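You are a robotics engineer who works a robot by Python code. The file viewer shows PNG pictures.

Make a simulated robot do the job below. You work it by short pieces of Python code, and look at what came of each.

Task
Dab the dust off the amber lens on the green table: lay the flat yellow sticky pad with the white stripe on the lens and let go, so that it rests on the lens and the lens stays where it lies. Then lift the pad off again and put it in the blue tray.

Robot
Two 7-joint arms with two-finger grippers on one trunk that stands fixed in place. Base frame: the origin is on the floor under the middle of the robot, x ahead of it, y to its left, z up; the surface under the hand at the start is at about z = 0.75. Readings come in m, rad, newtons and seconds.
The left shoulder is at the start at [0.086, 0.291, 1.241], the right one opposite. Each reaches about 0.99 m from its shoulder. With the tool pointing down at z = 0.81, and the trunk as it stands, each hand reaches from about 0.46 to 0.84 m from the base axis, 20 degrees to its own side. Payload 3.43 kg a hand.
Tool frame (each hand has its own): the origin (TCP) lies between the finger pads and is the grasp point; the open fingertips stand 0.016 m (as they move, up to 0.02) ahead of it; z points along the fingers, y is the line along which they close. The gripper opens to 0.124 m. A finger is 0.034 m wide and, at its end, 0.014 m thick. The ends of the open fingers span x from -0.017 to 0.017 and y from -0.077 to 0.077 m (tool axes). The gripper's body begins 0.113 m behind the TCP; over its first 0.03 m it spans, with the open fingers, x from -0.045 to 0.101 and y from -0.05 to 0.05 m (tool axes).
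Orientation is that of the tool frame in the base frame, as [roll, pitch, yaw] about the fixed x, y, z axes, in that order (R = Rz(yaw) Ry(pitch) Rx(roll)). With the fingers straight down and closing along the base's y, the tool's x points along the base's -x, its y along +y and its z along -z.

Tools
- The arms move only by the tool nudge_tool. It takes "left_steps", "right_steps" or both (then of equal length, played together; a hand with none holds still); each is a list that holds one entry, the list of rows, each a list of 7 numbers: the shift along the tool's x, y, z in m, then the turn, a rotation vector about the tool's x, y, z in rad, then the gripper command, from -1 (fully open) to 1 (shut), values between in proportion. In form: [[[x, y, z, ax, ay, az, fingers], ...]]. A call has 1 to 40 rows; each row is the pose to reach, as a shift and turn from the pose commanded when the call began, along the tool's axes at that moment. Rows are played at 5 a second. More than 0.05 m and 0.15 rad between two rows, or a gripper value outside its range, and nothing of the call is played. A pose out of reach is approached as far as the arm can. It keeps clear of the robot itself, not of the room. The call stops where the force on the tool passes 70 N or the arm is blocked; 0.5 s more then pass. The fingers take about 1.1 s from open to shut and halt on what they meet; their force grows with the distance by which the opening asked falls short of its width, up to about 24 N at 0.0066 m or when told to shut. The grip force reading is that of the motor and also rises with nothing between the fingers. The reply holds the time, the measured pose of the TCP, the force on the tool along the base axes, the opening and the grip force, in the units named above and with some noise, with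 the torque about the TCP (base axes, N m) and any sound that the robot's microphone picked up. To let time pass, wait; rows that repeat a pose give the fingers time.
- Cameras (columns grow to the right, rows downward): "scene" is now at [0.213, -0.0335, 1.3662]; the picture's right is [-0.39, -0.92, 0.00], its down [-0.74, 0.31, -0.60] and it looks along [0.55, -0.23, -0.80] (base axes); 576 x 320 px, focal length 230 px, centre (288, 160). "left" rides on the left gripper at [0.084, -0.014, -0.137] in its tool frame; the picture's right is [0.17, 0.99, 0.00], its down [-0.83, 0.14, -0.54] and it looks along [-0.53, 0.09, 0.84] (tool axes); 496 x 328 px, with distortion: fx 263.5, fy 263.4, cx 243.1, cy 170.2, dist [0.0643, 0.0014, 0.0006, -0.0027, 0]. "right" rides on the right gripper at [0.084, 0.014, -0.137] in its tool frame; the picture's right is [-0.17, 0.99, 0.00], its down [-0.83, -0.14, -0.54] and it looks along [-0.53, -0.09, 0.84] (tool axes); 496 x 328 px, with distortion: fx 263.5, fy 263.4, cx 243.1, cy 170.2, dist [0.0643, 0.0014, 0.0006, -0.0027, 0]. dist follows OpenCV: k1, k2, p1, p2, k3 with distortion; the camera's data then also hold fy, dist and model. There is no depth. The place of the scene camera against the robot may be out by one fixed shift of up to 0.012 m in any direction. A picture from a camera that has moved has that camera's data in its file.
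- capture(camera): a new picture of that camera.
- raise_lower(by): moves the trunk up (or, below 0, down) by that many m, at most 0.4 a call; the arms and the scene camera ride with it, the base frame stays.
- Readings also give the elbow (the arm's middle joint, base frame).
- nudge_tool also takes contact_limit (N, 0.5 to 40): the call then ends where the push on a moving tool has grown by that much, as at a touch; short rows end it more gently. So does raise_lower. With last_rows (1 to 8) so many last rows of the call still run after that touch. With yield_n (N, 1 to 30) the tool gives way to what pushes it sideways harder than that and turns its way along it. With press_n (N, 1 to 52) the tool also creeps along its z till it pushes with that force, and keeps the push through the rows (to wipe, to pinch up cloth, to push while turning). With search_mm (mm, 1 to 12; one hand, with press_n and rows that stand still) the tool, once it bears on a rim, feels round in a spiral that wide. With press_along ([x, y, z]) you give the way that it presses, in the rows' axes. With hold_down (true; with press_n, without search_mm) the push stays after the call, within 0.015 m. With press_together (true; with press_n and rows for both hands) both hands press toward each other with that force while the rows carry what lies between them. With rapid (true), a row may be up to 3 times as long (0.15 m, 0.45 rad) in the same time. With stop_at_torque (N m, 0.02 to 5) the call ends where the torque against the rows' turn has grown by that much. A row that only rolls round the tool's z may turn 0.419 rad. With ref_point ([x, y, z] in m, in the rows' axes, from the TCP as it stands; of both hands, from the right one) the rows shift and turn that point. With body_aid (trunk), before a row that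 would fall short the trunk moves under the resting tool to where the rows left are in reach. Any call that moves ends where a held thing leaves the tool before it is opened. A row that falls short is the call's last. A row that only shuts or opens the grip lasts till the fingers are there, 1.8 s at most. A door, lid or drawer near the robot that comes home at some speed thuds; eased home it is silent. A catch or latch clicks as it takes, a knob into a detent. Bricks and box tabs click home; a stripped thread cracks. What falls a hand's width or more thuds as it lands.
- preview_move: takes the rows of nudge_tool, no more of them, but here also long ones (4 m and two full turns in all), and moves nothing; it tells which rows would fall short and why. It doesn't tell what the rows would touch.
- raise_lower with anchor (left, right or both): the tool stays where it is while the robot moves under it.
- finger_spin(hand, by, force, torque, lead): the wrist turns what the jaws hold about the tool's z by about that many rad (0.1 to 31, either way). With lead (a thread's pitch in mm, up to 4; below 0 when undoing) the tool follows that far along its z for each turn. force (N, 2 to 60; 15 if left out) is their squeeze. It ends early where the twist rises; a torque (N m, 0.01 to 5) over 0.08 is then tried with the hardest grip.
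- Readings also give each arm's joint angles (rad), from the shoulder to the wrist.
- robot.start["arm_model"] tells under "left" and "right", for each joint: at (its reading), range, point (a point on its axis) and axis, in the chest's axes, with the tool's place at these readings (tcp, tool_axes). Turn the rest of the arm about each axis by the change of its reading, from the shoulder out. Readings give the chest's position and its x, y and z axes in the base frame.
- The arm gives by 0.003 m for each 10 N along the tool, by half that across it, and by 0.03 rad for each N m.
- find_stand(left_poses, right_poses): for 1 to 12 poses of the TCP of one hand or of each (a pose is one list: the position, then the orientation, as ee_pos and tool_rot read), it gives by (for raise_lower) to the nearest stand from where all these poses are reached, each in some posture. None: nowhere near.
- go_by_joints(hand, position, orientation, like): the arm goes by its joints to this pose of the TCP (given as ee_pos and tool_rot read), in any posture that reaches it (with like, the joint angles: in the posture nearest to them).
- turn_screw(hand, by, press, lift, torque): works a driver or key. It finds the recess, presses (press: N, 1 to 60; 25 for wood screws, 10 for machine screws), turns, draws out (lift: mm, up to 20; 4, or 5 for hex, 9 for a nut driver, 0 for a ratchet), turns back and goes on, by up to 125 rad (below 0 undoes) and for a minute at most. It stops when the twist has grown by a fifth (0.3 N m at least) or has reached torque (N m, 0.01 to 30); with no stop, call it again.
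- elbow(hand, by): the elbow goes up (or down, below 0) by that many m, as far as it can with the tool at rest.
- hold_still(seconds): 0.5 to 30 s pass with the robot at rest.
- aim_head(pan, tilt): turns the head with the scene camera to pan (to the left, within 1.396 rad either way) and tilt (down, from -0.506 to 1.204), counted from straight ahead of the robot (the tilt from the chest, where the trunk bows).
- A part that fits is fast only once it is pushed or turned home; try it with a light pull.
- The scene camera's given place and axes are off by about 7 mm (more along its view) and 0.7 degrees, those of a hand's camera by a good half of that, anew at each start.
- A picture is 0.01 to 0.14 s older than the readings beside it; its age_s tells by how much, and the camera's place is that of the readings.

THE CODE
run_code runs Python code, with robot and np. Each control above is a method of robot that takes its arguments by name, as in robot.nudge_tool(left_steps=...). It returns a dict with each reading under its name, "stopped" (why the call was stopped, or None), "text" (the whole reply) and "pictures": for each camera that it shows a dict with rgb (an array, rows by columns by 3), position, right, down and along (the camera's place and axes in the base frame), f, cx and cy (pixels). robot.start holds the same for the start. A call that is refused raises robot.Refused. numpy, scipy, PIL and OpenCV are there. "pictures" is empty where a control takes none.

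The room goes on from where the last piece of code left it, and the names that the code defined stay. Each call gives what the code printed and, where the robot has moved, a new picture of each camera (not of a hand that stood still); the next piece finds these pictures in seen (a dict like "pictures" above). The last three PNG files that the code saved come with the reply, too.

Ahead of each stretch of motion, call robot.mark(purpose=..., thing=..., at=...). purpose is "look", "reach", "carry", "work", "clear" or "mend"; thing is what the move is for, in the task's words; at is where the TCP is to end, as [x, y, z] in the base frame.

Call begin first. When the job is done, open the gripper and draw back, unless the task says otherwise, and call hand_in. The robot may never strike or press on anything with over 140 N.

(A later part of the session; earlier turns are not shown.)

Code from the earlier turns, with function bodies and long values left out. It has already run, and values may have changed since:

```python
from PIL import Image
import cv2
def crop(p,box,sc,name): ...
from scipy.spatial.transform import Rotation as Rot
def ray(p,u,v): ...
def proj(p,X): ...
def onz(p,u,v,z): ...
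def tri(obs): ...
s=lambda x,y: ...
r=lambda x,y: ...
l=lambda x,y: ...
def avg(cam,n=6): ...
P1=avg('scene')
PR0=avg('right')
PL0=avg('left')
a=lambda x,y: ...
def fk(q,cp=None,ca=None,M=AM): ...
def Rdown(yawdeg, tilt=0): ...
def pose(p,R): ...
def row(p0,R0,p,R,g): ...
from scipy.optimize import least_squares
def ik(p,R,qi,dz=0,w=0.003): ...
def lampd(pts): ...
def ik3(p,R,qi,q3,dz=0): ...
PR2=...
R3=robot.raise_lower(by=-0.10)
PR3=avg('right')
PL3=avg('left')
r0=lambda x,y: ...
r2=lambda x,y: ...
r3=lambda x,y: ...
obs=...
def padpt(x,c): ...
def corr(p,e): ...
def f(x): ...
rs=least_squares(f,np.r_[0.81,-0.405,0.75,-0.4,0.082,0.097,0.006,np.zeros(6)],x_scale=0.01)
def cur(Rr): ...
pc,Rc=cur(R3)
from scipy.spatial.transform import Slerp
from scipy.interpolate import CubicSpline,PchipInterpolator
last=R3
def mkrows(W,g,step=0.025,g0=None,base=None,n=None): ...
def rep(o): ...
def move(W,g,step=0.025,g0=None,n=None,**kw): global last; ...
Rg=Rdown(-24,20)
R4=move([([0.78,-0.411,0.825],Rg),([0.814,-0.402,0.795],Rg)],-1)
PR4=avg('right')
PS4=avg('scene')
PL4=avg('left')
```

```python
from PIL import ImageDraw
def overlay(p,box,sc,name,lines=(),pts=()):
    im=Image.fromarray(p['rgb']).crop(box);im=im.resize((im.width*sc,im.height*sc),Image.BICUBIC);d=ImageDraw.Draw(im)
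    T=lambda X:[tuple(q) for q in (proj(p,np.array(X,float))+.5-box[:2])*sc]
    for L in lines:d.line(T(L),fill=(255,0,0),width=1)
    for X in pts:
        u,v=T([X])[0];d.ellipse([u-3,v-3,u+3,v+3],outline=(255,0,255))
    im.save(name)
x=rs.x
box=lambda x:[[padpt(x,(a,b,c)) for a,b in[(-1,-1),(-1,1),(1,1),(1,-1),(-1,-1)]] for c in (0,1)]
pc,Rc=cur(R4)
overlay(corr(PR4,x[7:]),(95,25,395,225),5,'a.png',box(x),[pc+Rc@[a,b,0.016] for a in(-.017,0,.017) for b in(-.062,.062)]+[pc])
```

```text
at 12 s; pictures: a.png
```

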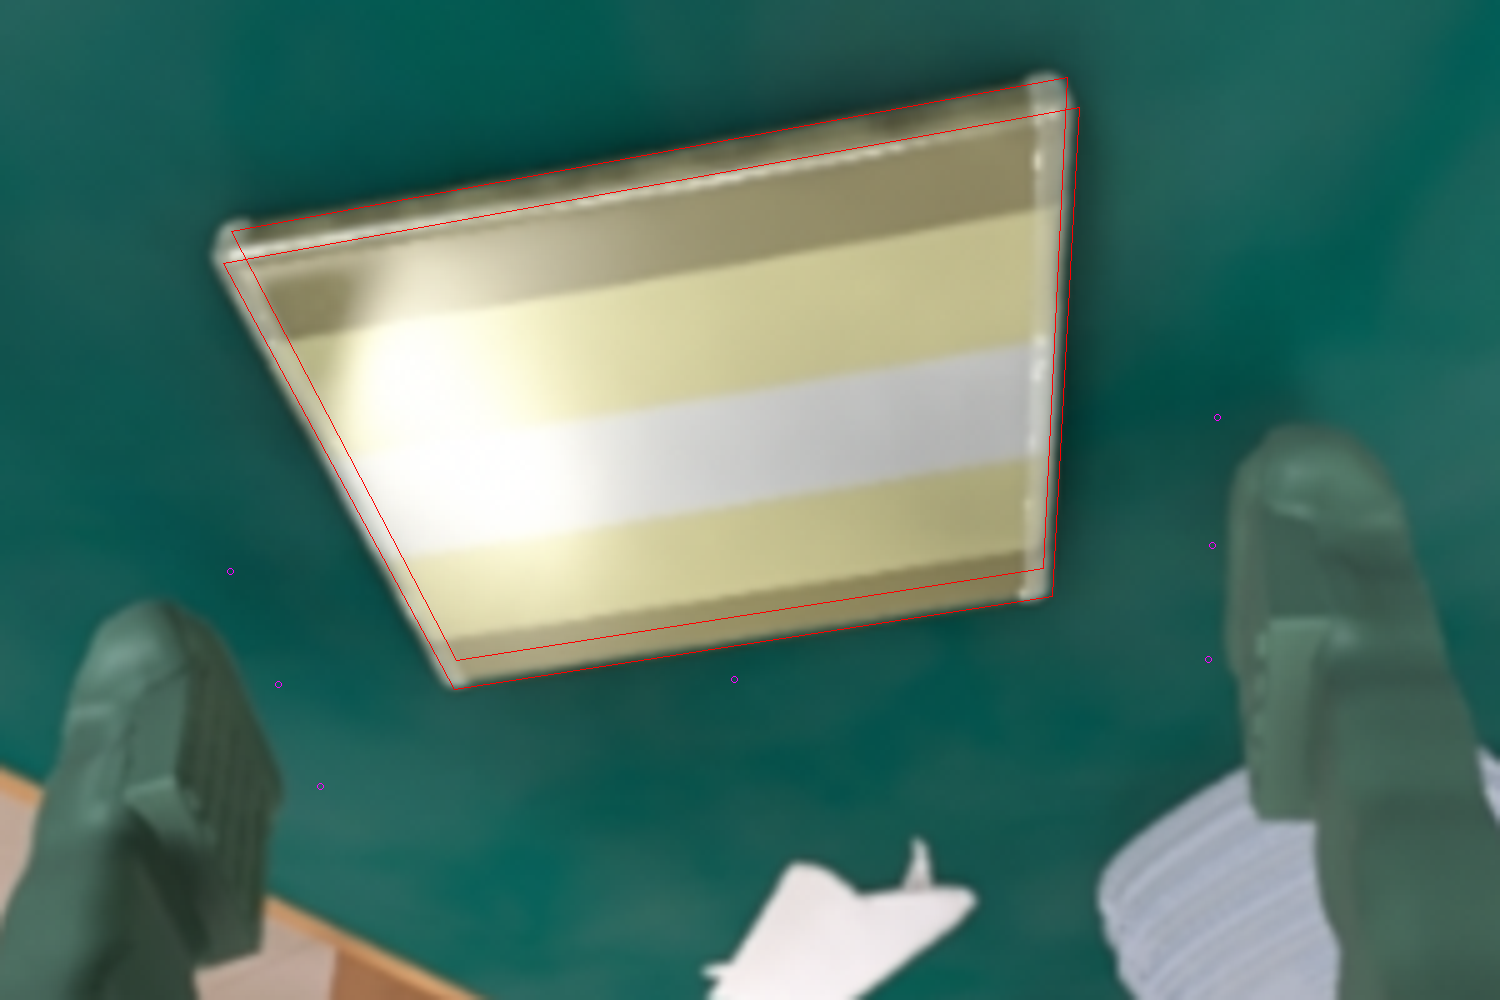

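```python
r4=lambda x,y:(PR4,95+x/5-.5,25+y/5-.5)
obs+=[((-1,-1,1),r4(213,262)),((-1,-1,0),r4(224,224)),((-1,1,0),r4(1062,71)),((-1,1,1),r4(1073,108)),((1,1,1),r4(1049,598)),((1,-1,1),r4(449,690))]
rs=least_squares(f,rs.x,x_scale=0.01);x=rs.x
print(x.round(4),np.degrees(x[3]),np.abs(rs.fun).max())
yawg=np.degrees(x[3]);Rg=Rdown(yawg,20)
fw=np.array([np.cos(x[3]),np.sin(x[3]),0]);lf=np.array([-fw[1],fw[0],0])
G=np.array([x[0],x[1],0])+0.002*fw
print(G)
pc,Rc=cur(last)
zs=[0.789,0.783,0.778,0.775,0.773,0.7715,0.770,0.7688,0.7676,0.7664,0.7652,0.764,0.763]
rows=[row(pc,Rc,G+[0,0,z],Rg,-0.72) for z in zs]
last=R5=robot.nudge_tool(right_steps=[rows],contact_limit=2.5);rep(last)
PR5=avg('right')
overlay(corr(PR5,x[7:]),(95,55,395,255),5,'a.png',box(x))
```

```text
[ 8.101e-01 -4.021e-01  7.509e-01 -4.206e-01  7.970e-02  9.780e-02
  7.000e-03 -1.500e-03  2.400e-03  3.000e-04 -3.500e-03  8.400e-03
  1.400e-03] -24.101280762334657 1.5775487277737739
[ 0.8118908  -0.40291126  0.        ]
stopped: stopped in row 9 (right hand): the force on the tool changed by as much as was asked; the commanded pose now lies on the row's line, as far along as the tool got
time_s: 14.9
right_ee_pos: [0.8128, -0.4025, 0.7714]
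right_tool_rot: [-3.138, 0.35, 2.726]
right_contact_force: [-0.7, -1.0, -0.3]
right_torque: [0.02, -0.02, -0.02]
right_grip_width: 0.1068
right_finger_force: 0.1
right_joint angles: [2.162, 0.499, -1.785, 0.918, -1.14, -0.15, 2.417]
right_elbow: [0.4563, -0.4437, 1.1283]
right joints allow a turn about the tool's z of: [0.698, -5.76]
chest position: [0.087, -0.0007, 1.1588]
stopped in row 9 (right hand): the force on the tool changed by as much as was asked; the commanded pose now lies on the row's line, as far along as the tool got
at 15 s; pictures: scene, right, a.png
```

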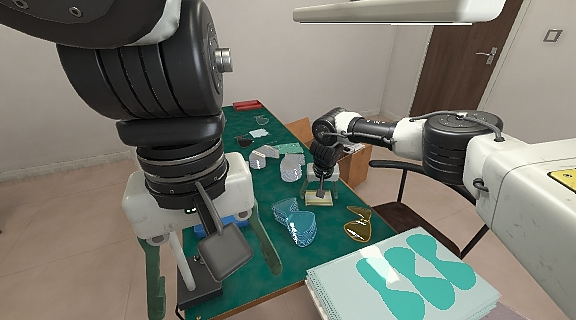

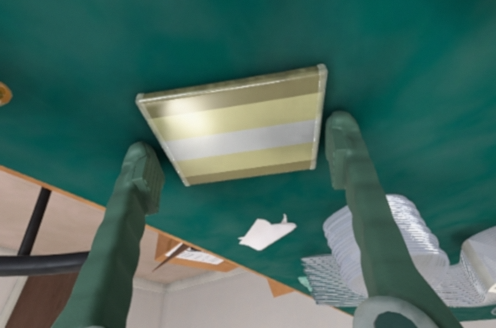

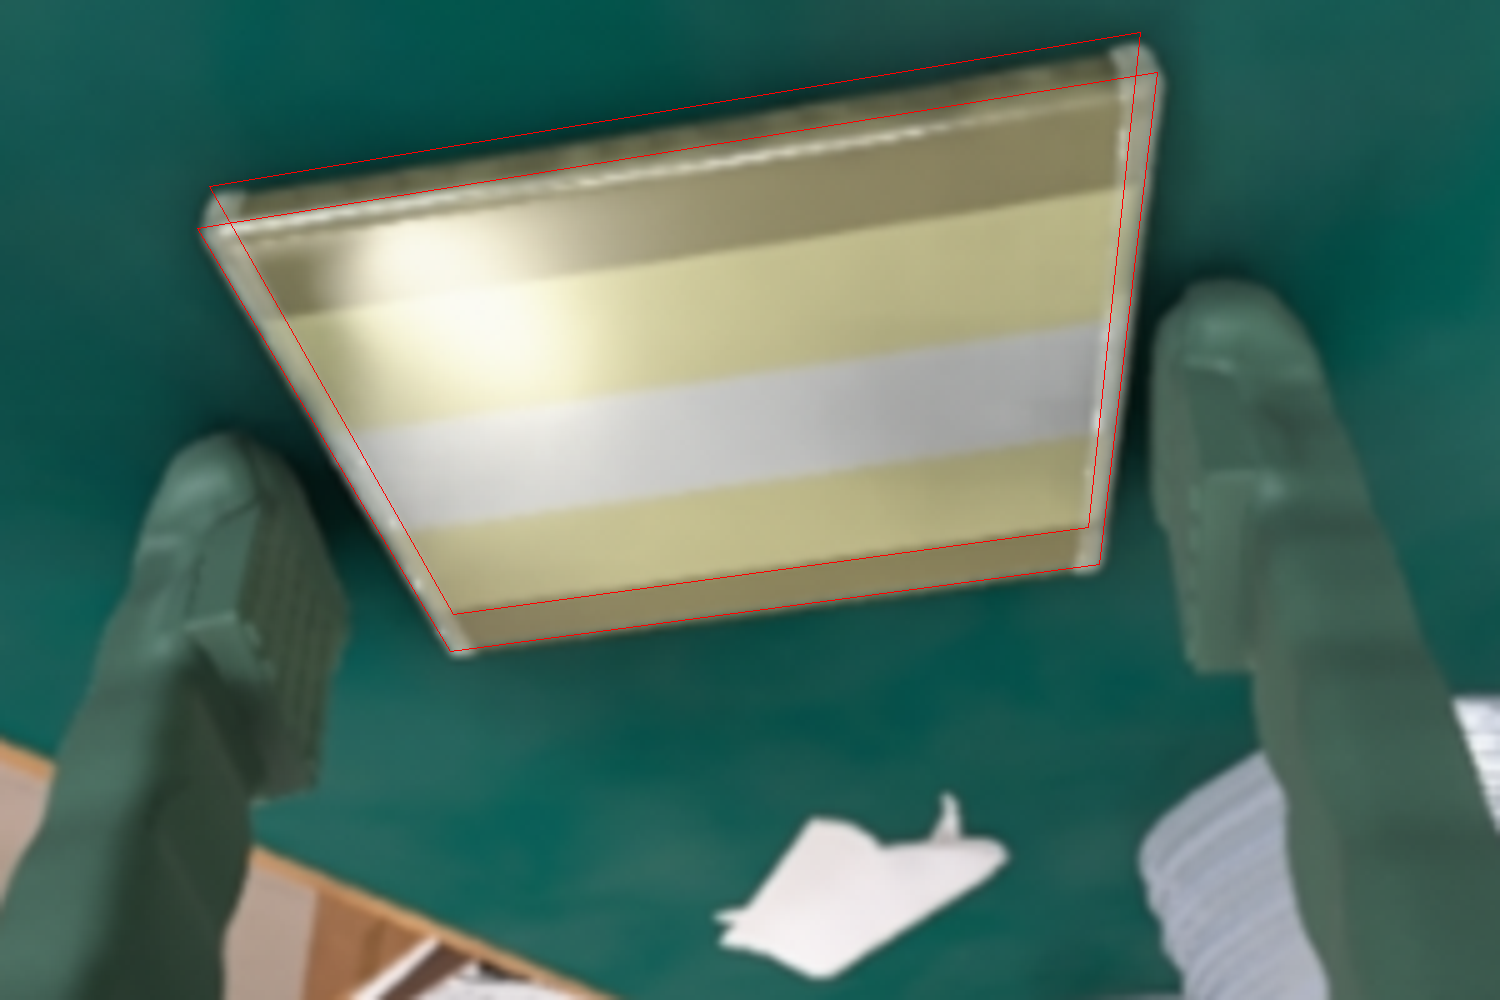

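```python
last=R6=robot.nudge_tool(right_steps=[[[0,0,0,0,0,0,-0.55],[0,0,0,0,0,0,-0.2]]]);rep(last)
PR6=avg('right')
overlay(corr(PR6,x[7:]),(95,55,395,255),5,'a.png',box(x))
```

```text
stopped: None
time_s: 16.3
right_ee_pos: [0.813, -0.4037, 0.7714]
right_tool_rot: [3.141, 0.353, 2.724]
right_contact_force: [1.1, 0.1, 3.0]
right_mean force: [0.24, 0.26, 1.87]
right_torque: [-0.02, 0.03, 0.0]
right_grip_width: 0.0965
right_finger_force: 22.5
right_joint angles: [2.162, 0.501, -1.784, 0.922, -1.14, -0.15, 2.419]
right_elbow: [0.4537, -0.448, 1.1337]
right joints allow a turn about the tool's z of: [0.698, -5.76]
chest position: [0.0869, -0.0006, 1.1588]
at 16 s; pictures: scene, right, a.png
```

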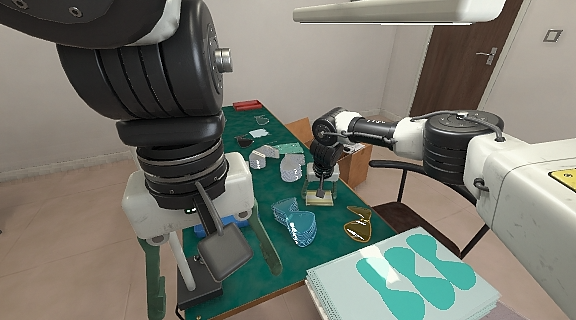

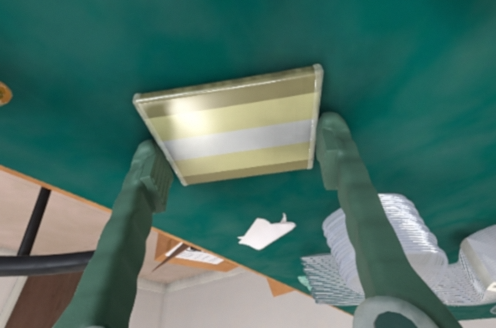

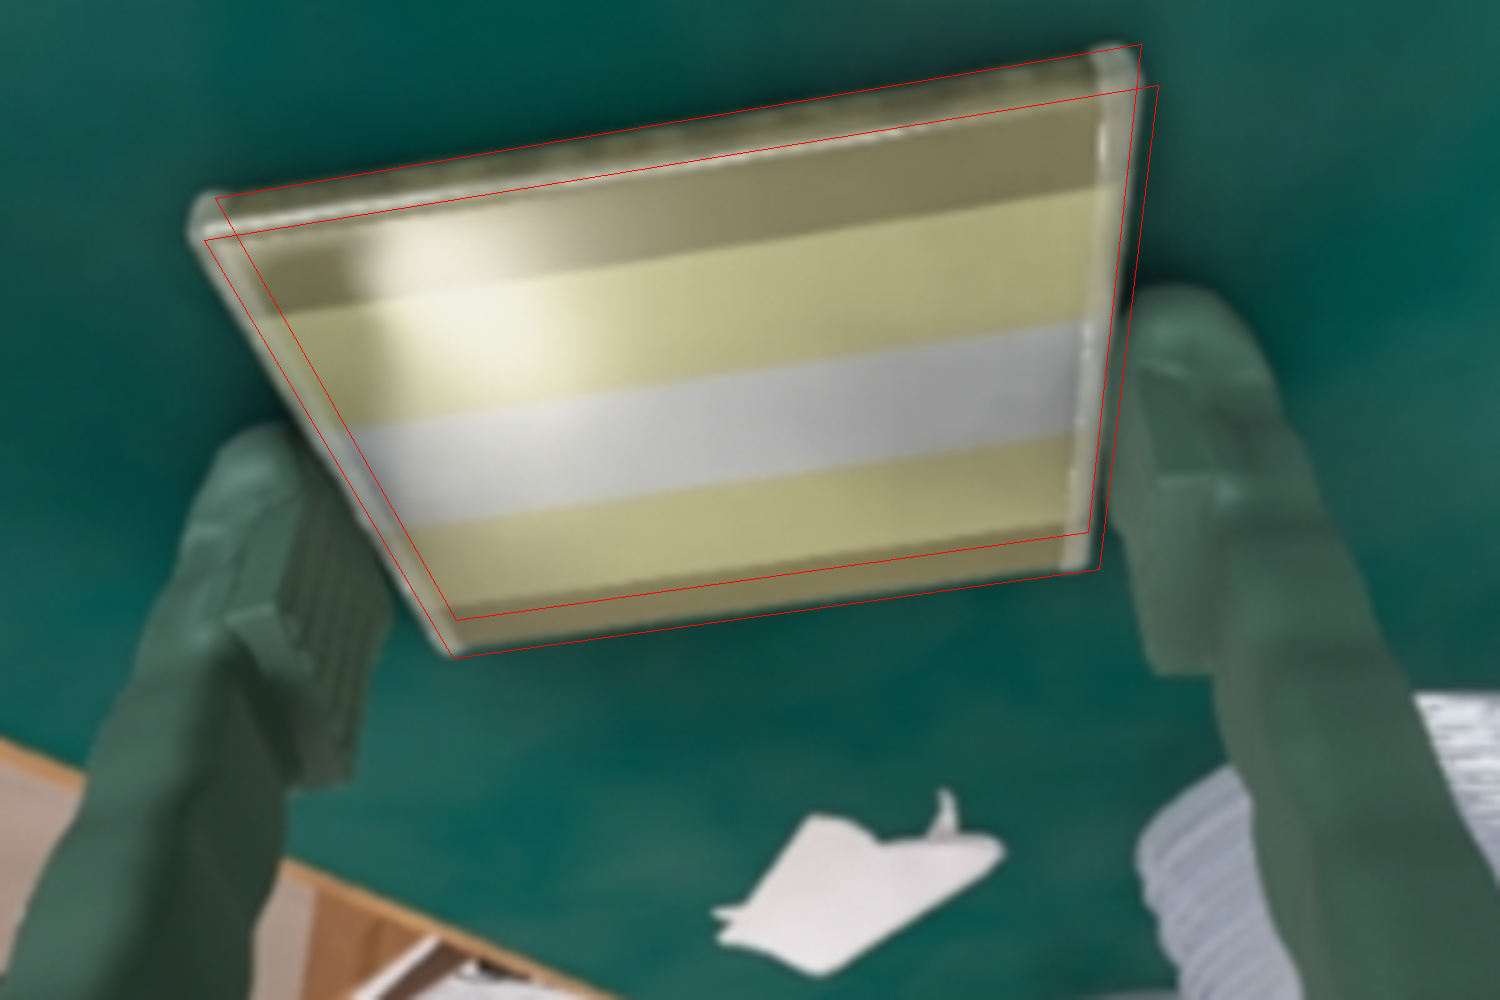

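```python
from scipy import ndimage
from scipy.spatial import cKDTree
def outline(p,seed,thr=-15,up=4,maxr=None):
    im=cv2.resize(p['rgb'].astype(np.float32),None,fx=up,fy=up,interpolation=cv2.INTER_CUBIC)
    m=((im[...,0]-im[...,1])>thr)|(im[...,0]>190)
    m=ndimage.binary_opening(np.pad(m,6,mode='edge'),iterations=3)[6:-6,6:-6]
    lab,_=ndimage.label(m);m=ndimage.binary_fill_holes(lab==lab[seed[1]*up,seed[0]*up])
    c=max(cv2.findContours(m.astype(np.uint8),cv2.RETR_EXTERNAL,cv2.CHAIN_APPROX_NONE)[0],key=len)[:,0]
    c=(c+.5)/up-.5;H,W=p['rgb'].shape[:2]
    c=c[(c[:,0]>1.5)&(c[:,1]>1.5)&(c[:,0]<W-2)&(c[:,1]<H-2)]
    return c[::8]
views=[('R',PR0,outline(PR0,(213,175))),('R',PR2,outline(PR2,(190,55))),('R',PR3,outline(PR3,(170,35))),('R',PR4,outline(PR4,(8,66))),('L',PL0,outline(PL0,(18,105))),('L',PL3,outline(PL3,(4,130))),('S',P1,outline(P1,(350,243),-8)),('S',PS4,outline(PS4,(358,228),-8))]
print([(k,len(c),c.min(0).round(),c.max(0).round()) for k,p,c in views])
# half outline in (u along, v across; v>0 toward the lobes)
half=np.array([[0,-0.011],[0.018,-0.013],[0.04,-0.015],[0.06,-0.012],[0.071,0.0],[0.069,0.025],[0.058,0.05],[0.044,0.058],[0.03,0.048],[0.017,0.028],[0.007,0.014],[0,0.011]])
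NH=len(half)
def surf(y,u,v):
    cx,cy,z0,yaw,k2,k4,sl,kv=y[:8]
    z=z0-k2*u**2-k4*100*u**4+sl*v-kv*v**2
    return np.stack([cx+u*np.cos(yaw)-v*np.sin(yaw),cy+u*np.sin(yaw)+v*np.cos(yaw),z],-1)
def curve(y,n=300):
    h=y[8:8+2*NH].reshape(NH,2).copy();h[0,0]=h[-1,0]=0
    full=np.r_[h,(h*[-1,1])[-2::-1]]
    f0=np.r_[half,(half*[-1,1])[-2::-1]];t=np.r_[0,np.cumsum(np.linalg.norm(np.diff(f0,axis=0),axis=1))]
    uv=CubicSpline(t,full,bc_type='periodic')(np.linspace(0,t[-1],n))
    return surf(y,uv[:,0],uv[:,1])
def sd(c,poly):
    mid=(poly[1:]+poly[:-1])/2;tg=np.diff(poly,axis=0);tg/=np.linalg.norm(tg,axis=1)[:,None]+1e-9
    i=cKDTree(mid).query(c)[1];d=c-mid[i];return d[:,0]*tg[i,1]-d[:,1]*tg[i,0]
NL=8+2*NH
l4=lambda x,y:(PL4,x/8-.5,150+y/8-.5)
s1=lambda x,y:(P1,270+x/9-.5,190+y/9-.5)
padobs=[('R',c,o) for c,o in obs]+[('L',(-1,-1,1),l4(130,347)),('L',(-1,1,0),l4(566,494)),('L',(1,1,1),l4(466,691)),('L',(1,-1,1),l4(57,549)),
 ('S',(-1,1,0),s1(288,275)),('S',(-1,-1,0),s1(517,275)),('S',(1,1,1),s1(285,137)),('S',(1,-1,1),s1(497,141))]
def unpack(Z): return Z[:NL],Z[NL:NL+7],{'R':Z[NL+7:NL+13],'L':Z[NL+13:NL+19],'S':Z[NL+19:NL+25]}
def F(Z):
    y,xp,E=unpack(Z);C=curve(y);out=[]
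    for k,p,c in views: out.append(sd(c,proj(corr(p,E[k]),C))/(1.5 if k=='S' else 1.0))
    for k,c,o in padobs: out.append((proj(corr(o[0],E[k]),padpt(xp,c))[0]-o[1:])/0.6)
    out+= [E['R'][:3]/.003,E['R'][3:]/.006,E['L'][:3]/.003,E['L'][3:]/.006,E['S'][:3]/.009,E['S'][3:]/.01,(y[8:]-half.ravel())/.006,[y[7]/2,y[5]/5,(xp[2]-.75)/.001]]
    return np.concatenate(out)
Z0=np.r_[0.63,-0.475,0.778,-0.72,5,0,0,0,half.ravel(),x[:7],x[7:],np.zeros(12)]
xs=np.r_[.01,.01,.01,.1,2,2,.1,2,np.full(len(Z0)-8,.01)]
RZ=least_squares(F,Z0,x_scale=xs,loss='soft_l1',max_nfev=60)
y,xp,E=unpack(RZ.x)
np.set_printoptions(suppress=True,linewidth=160)
print(y[:8].round(4),np.degrees(y[3]));print(y[8:].reshape(-1,2).round(4).T);print(xp.round(4),{k:v.round(4) for k,v in E.items()},np.sqrt(np.mean(RZ.fun**2)))
C=curve(y);print('z range',C[:,2].min(),C[:,2].max())
h=y[8:].reshape(-1,2);crown=surf(y,np.array(0.),np.array((h[0,1]+h[-1,1])/2));print('crown',crown,'bridge width',h[-1,1]-h[0,1])
overlay(corr(PR3,E['R']),(110,0,270,140),6,'a.png',[C],[crown])
overlay(corr(PR0,E['R']),(180,110,270,200),9,'b.png',[C],[crown])
overlay(corr(PL0,E['L']),(0,80,80,160),9,'c.png',[C],[crown])
```

```text
[('R', 99, array([191., 121.]), array([254., 188.])), ('R', 99, array([158.,   2.]), array([235.,  71.])), ('R', 185, array([123.,   2.]), array([259., 127.])), ('R', 33, array([ 2., 42.]), array([29., 85.])), ('L', 80, array([ 2., 90.]), array([ 52., 153.])), ('L', 24, array([  2., 118.]), array([ 17., 153.])), ('S', 54, array([336., 222.]), array([361., 256.])), ('S', 58, array([344., 206.]), array([371., 242.]))]
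[ 0.6401 -0.479   0.7735 -0.7028  4.3171 -0.4632 -0.0152 -0.4958] -40.2685442665933
[[-0.      0.0152  0.0405  0.0683  0.0755  0.0747  0.0593  0.044   0.0291  0.015   0.0046  0.    ]
 [-0.0127 -0.0156 -0.0193 -0.0148 -0.0006  0.0257  0.054   0.0622  0.0501  0.0286  0.0137  0.012 ]]
[ 0.8088 -0.4038  0.7502 -0.4227  0.0793  0.0974  0.0069] {'R': array([-0.0042,  0.0022,  0.0017, -0.0002,  0.0103,  0.0044]), 'L': array([-0.0025,  0.0003, -0.0087, -0.0049,  0.0078, -0.009 ]), 'S': array([ 0.006 , -0.0027, -0.0097,  0.0045,  0.0008, -0.0036])} 0.3381758267758242
z range 0.7498073014144563 0.7737953871478205
crown [ 0.63980836 -0.47925426  0.77352732] bridge width 0.024720912354778267
at 16 s; pictures: a.png, b.png, c.png
```

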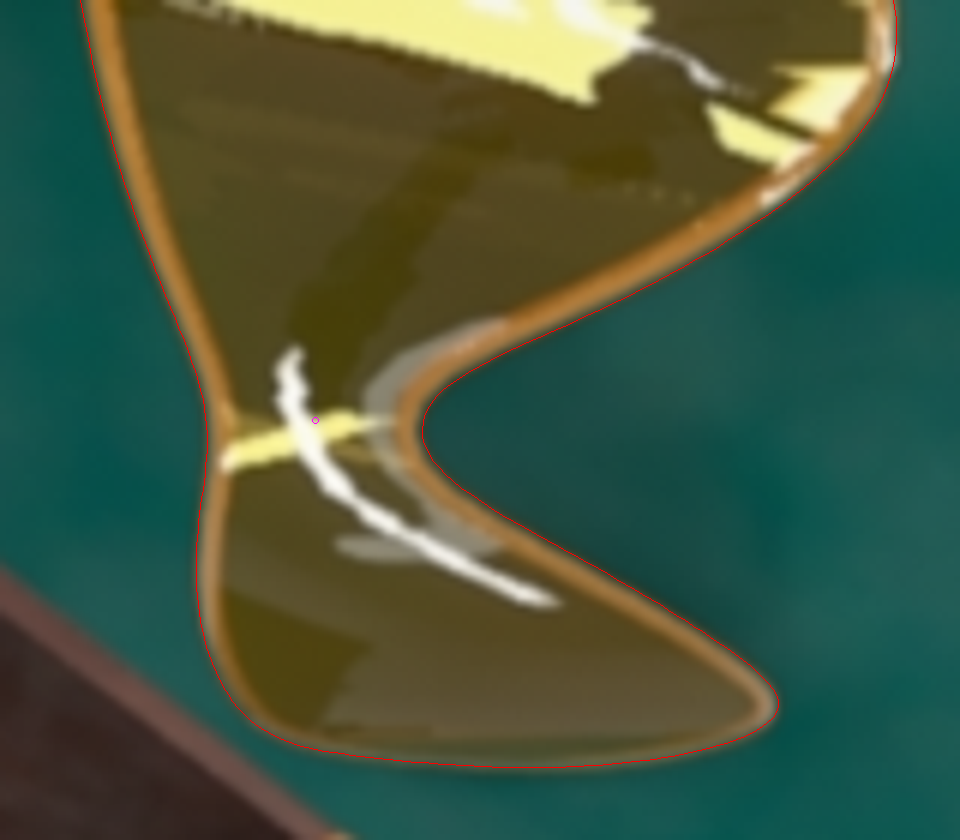

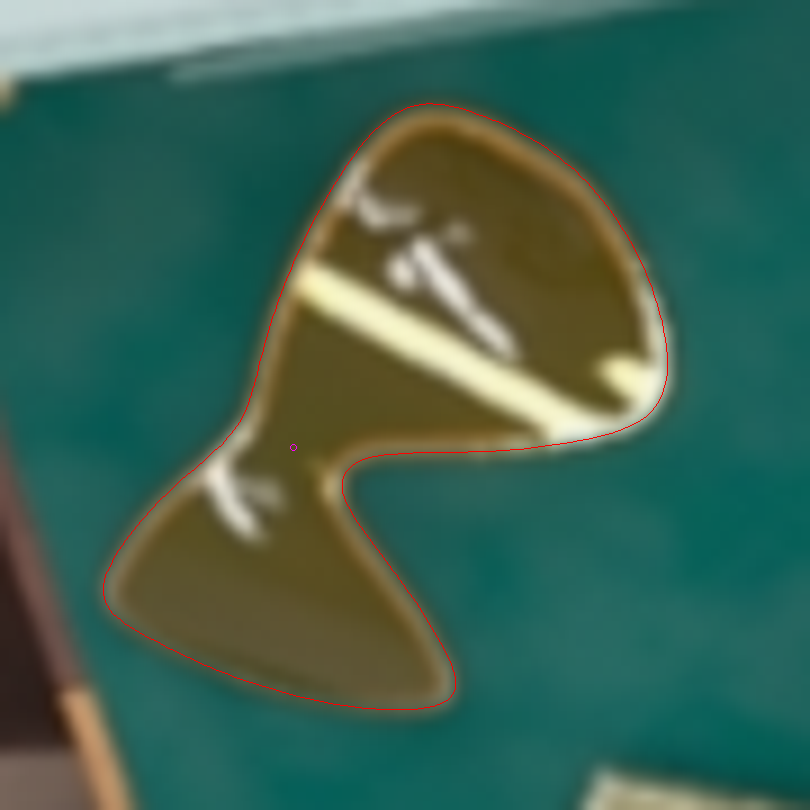

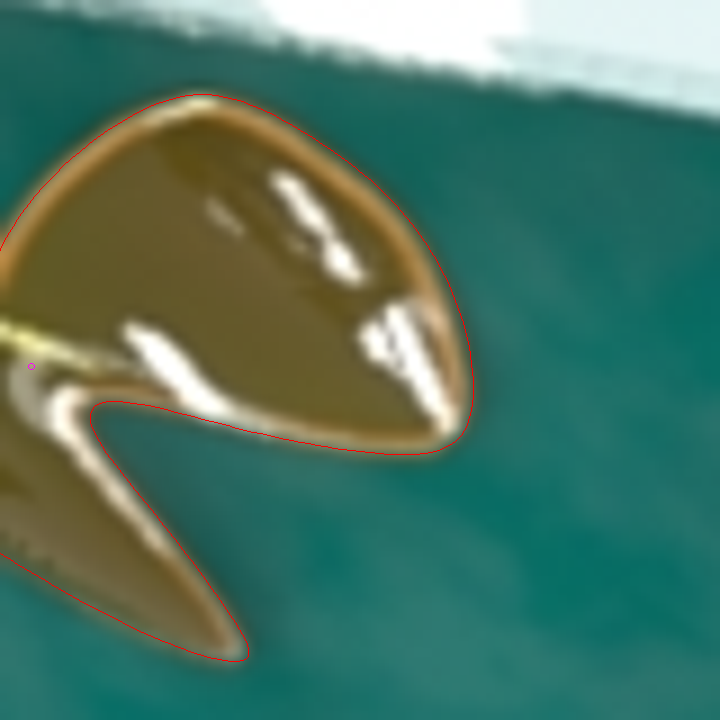

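```python
def fitpad(p,cs,init,free_tilt=True):
    # cs: list of (corner, u, v); returns centre of underside, rotation
    pcam=corr(p,E['R']);W_,L_,T_=xp[4:7]
    def g(w):
        R=Rot.from_euler('xyz',w[3:]).as_matrix()
        return np.r_[np.concatenate([proj(pcam,w[:3]+R@[c[0]*W_/2,c[1]*L_/2,c[2]*T_])[0]-[u,v] for c,u,v in cs]),w[3:5]*(1 if free_tilt else 1000)]
    o=least_squares(g,init,x_scale=.01);return o.x,np.abs(o.fun).max()
k5=lambda x_,y_:(95+x_/5-.5,55+y_/5-.5)
cs6=[((-1,-1,1),*k5(186,237)),((-1,-1,0),*k5(199,194)),((-1,1,0),*k5(1127,42)),((-1,1,1),*k5(1145,84)),((1,1,1),*k5(1088,570)),((1,-1,1),*k5(441,657))]
w6,e=fitpad(PR6,cs6,[.81,-.40,.75,0,0,-.42]);print(w6.round(4),e)
pc,Rc=cur(last);padT=Rc.T@(w6[:3]-pc);print('pad in tool',padT.round(4))
goal=surf(y,np.array(0.),np.array(0.004));print(goal)
Rl=Rdown(-34,20);Tl=goal-Rl@padT;print(Tl)
W=[(pc+[-0.002,-0.001,0.025],Rg),([0.76,-0.425,0.825],Rdown(-27,20)),(Tl+[0.012,0.005,0.026],Rl),(Tl+[0,0,0.016],Rl)]
rows=mkrows(W,-0.2,step=0.018)
pv=robot.preview_move(right_steps=[rows+[row(pc,Rc,Tl-[0,0,0.008],Rl,-0.2)]])['text'];print(pv)
if pv.startswith('every'):
    robot.mark(purpose="carry",thing="yellow sticky pad onto the amber lens",at=Tl.tolist())
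    last=R7=robot.nudge_tool(right_steps=[rows]);rep(last)
    PR7=avg('right');overlay(corr(PR7,E['R']),(95,0,395,210),5,'a.png',[C],[crown])
```

```text
[ 0.8077 -0.4052  0.75    0.0047  0.0012 -0.4234] 0.3017195386618923
pad in tool [ 0.0114 -0.0035  0.0186]
[ 0.64264543 -0.47590518  0.77346857]
[ 0.64824619 -0.47541428  0.79481709]
every row is in reach
stopped: None
time_s: 20.0
right_ee_pos: [0.6468, -0.4766, 0.8108]
right_tool_rot: [-3.132, 0.345, 2.555]
right_contact_force: [-0.3, -0.9, -0.5]
right_torque: [-0.01, 0.01, -0.03]
right_grip_width: 0.0965
right_finger_force: 22.1
right_joint angles: [2.274, 0.96, -1.784, 1.695, -1.339, -0.309, 2.882]
right_elbow: [0.3488, -0.5871, 1.1617]
right joints allow a turn about the tool's z of: [0.175, -5.934]
chest position: [0.0869, -0.0007, 1.1594]
at 20 s; pictures: scene, right, a.png
```

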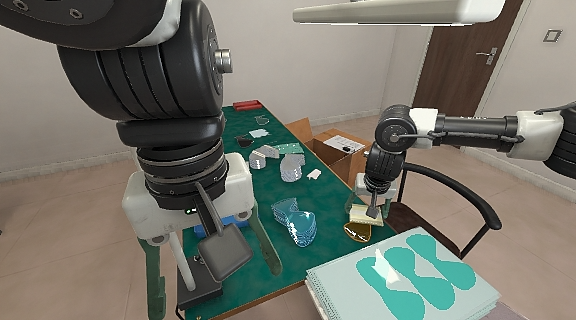

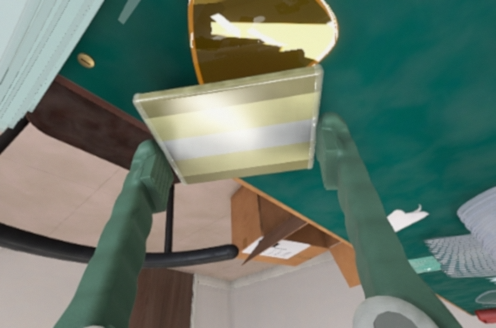

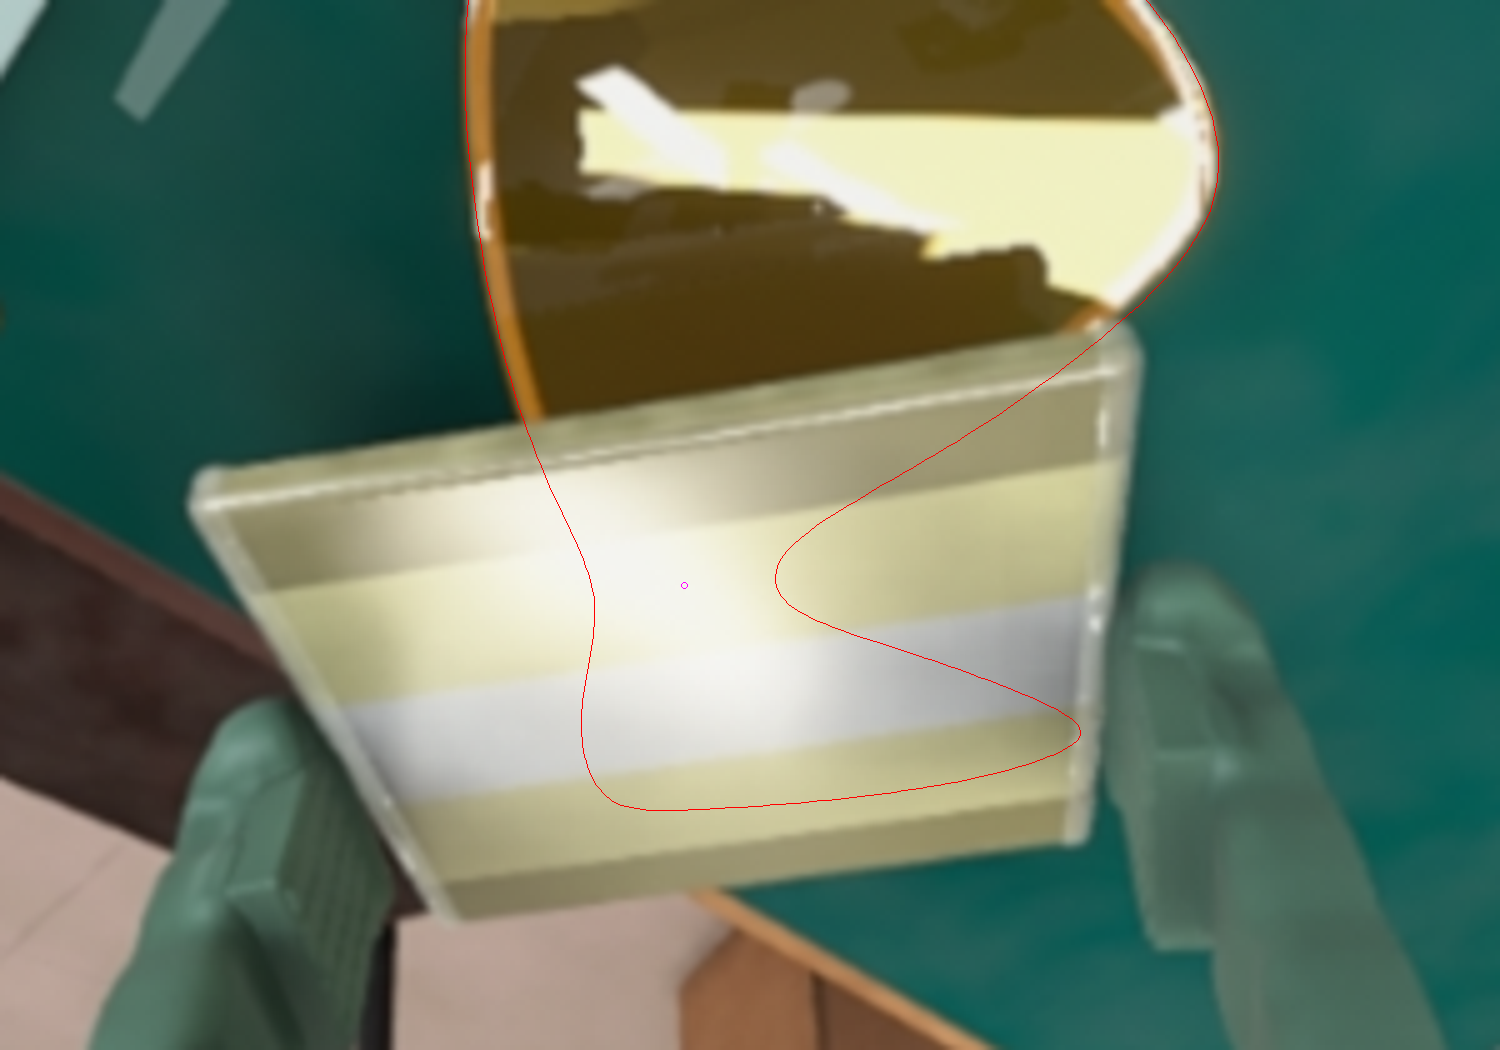

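```python
pc,Rc=cur(last);print('pad now',(pc+Rc@padT).round(4),'goal',goal.round(4))
base=(Tl+[0,0,0.016],Rl)
rows=[row(*base,Tl+[0.0005,0.0005,dz],Rl,-0.2) for dz in (0.012,0.008,0.005,0.003,0.002,0.0012,0.0005,-0.0002,-0.0009,-0.0016,-0.0023,-0.003,-0.0037)]
last=R8=robot.nudge_tool(right_steps=[rows],contact_limit=1.8);rep(last)
PR8=avg('right');overlay(corr(PR8,E['R']),(95,0,395,210),5,'a.png',[C],[crown])
PS8=avg('scene');crop(PS8,(325,185,405,255),10,'b.png')
pc,Rc=cur(last);print('pad now',(pc+Rc@padT).round(4),'goal',goal.round(4))
```

```text
pad now [ 0.641  -0.4772  0.7895] goal [ 0.6426 -0.4759  0.7735]
stopped: stopped in row 8 (right hand): the force on the tool changed by as much as was asked; the commanded pose now lies on the row's line, as far along as the tool got
time_s: 22.1
right_ee_pos: [0.6477, -0.476, 0.7947]
right_tool_rot: [-3.132, 0.345, 2.555]
right_contact_force: [0.3, -0.8, 0.2]
right_torque: [0.0, 0.0, 0.0]
right_grip_width: 0.0965
right_finger_force: 22.7
right_joint angles: [2.244, 0.953, -1.787, 1.679, -1.311, -0.325, 2.873]
right_elbow: [0.3504, -0.5884, 1.153]
right joints allow a turn about the tool's z of: [0.175, -5.934]
chest position: [0.087, -0.0007, 1.1594]
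stopped in row 8 (right hand): the force on the tool changed by as much as was asked; the commanded pose now lies on the row's line, as far along as the tool got
pad now [ 0.6419 -0.4766  0.7734] goal [ 0.6426 -0.4759  0.7735]
at 22 s; pictures: scene, right, a.png, b.png
```

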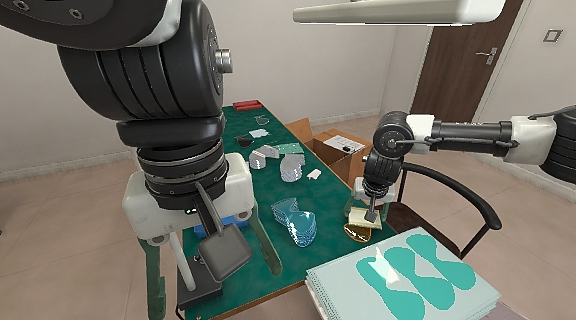

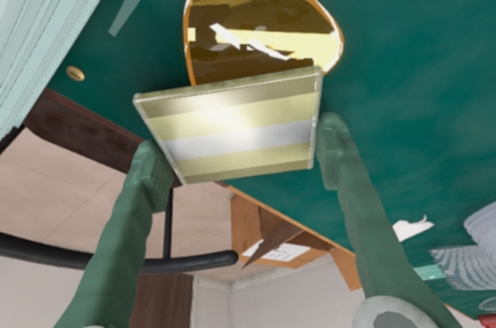

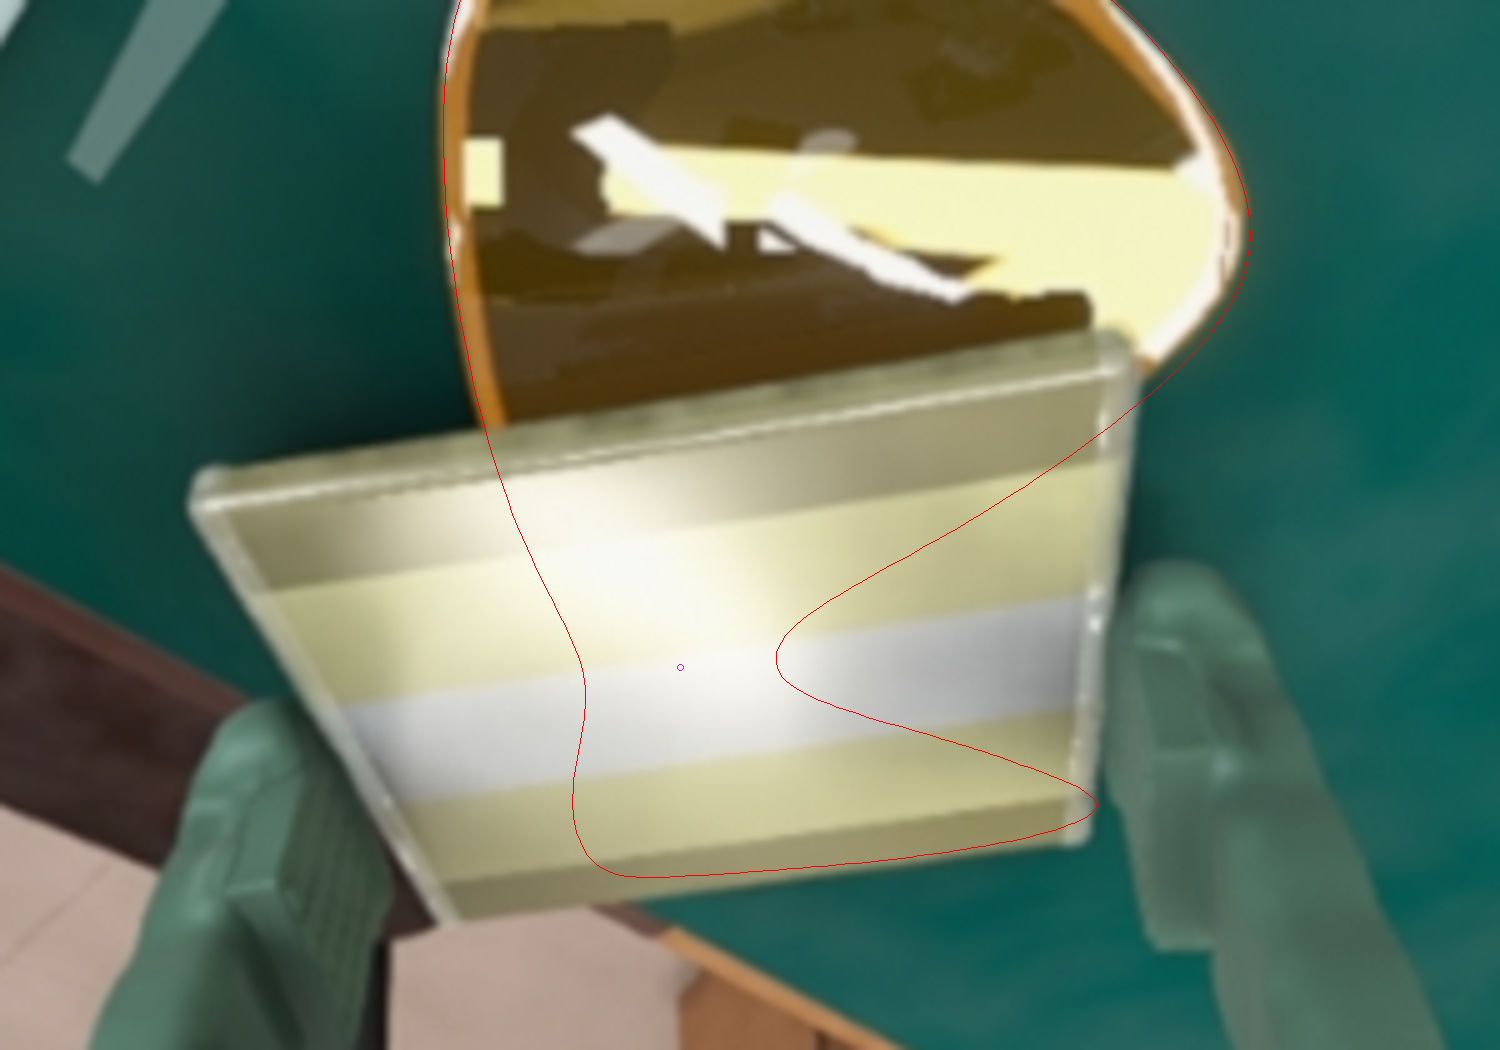

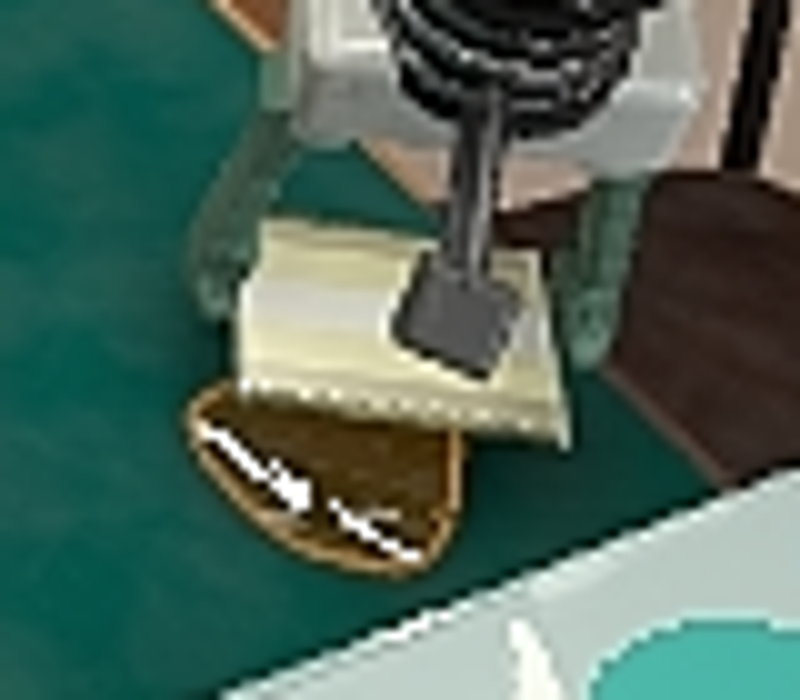

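```python
robot.mark(purpose="clear",thing="yellow sticky pad on the amber lens",at=pc.tolist())
last=R9=robot.nudge_tool(right_steps=[[[0,0,0,0,0,0,g] for g in (-0.55,-0.65,-0.8,-1)]]);rep(last)
last=robot.hold_still(seconds=2.5);rep(last)
PR9=avg('right');overlay(corr(PR9,E['R']),(95,0,395,210),5,'a.png',[C],[crown])
PS9=avg('scene');crop(PS9,(325,185,405,255),10,'b.png')
PL9=avg('left');crop(PL9,(135,205,255,290),9,'c.png')
```

```text
stopped: None
time_s: 23.6
right_ee_pos: [0.6472, -0.4743, 0.795]
right_tool_rot: [-3.132, 0.345, 2.555]
right_contact_force: [1.2, -0.3, -0.4]
right_mean force: [-0.17, 0.03, 0.14]
right_torque: [-0.02, 0.01, 0.01]
right_grip_width: 0.1236
right_finger_force: 0.0
right_joint angles: [2.244, 0.955, -1.785, 1.684, -1.312, -0.326, 2.875]
right_elbow: [0.3523, -0.5903, 1.1548]
right joints allow a turn about the tool's z of: [0.175, -5.934]
chest position: [0.087, -0.0007, 1.1594]
stopped: None
time_s: 26.1
right_ee_pos: [0.6472, -0.4742, 0.795]
right_tool_rot: [-3.132, 0.345, 2.555]
right_contact_force: [-1.1, 0.5, -0.1]
right_mean force: [-0.07, 0.09, 0.01]
right_torque: [-0.03, 0.03, 0.02]
right_grip_width: 0.1236
right_finger_force: 0.1
right_joint angles: [2.244, 0.955, -1.785, 1.684, -1.312, -0.326, 2.875]
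right_elbow: [0.3523, -0.5903, 1.1548]
chest position: [0.087, -0.0007, 1.1594]
at 26 s; pictures: scene, right, a.png, b.png, c.png
```

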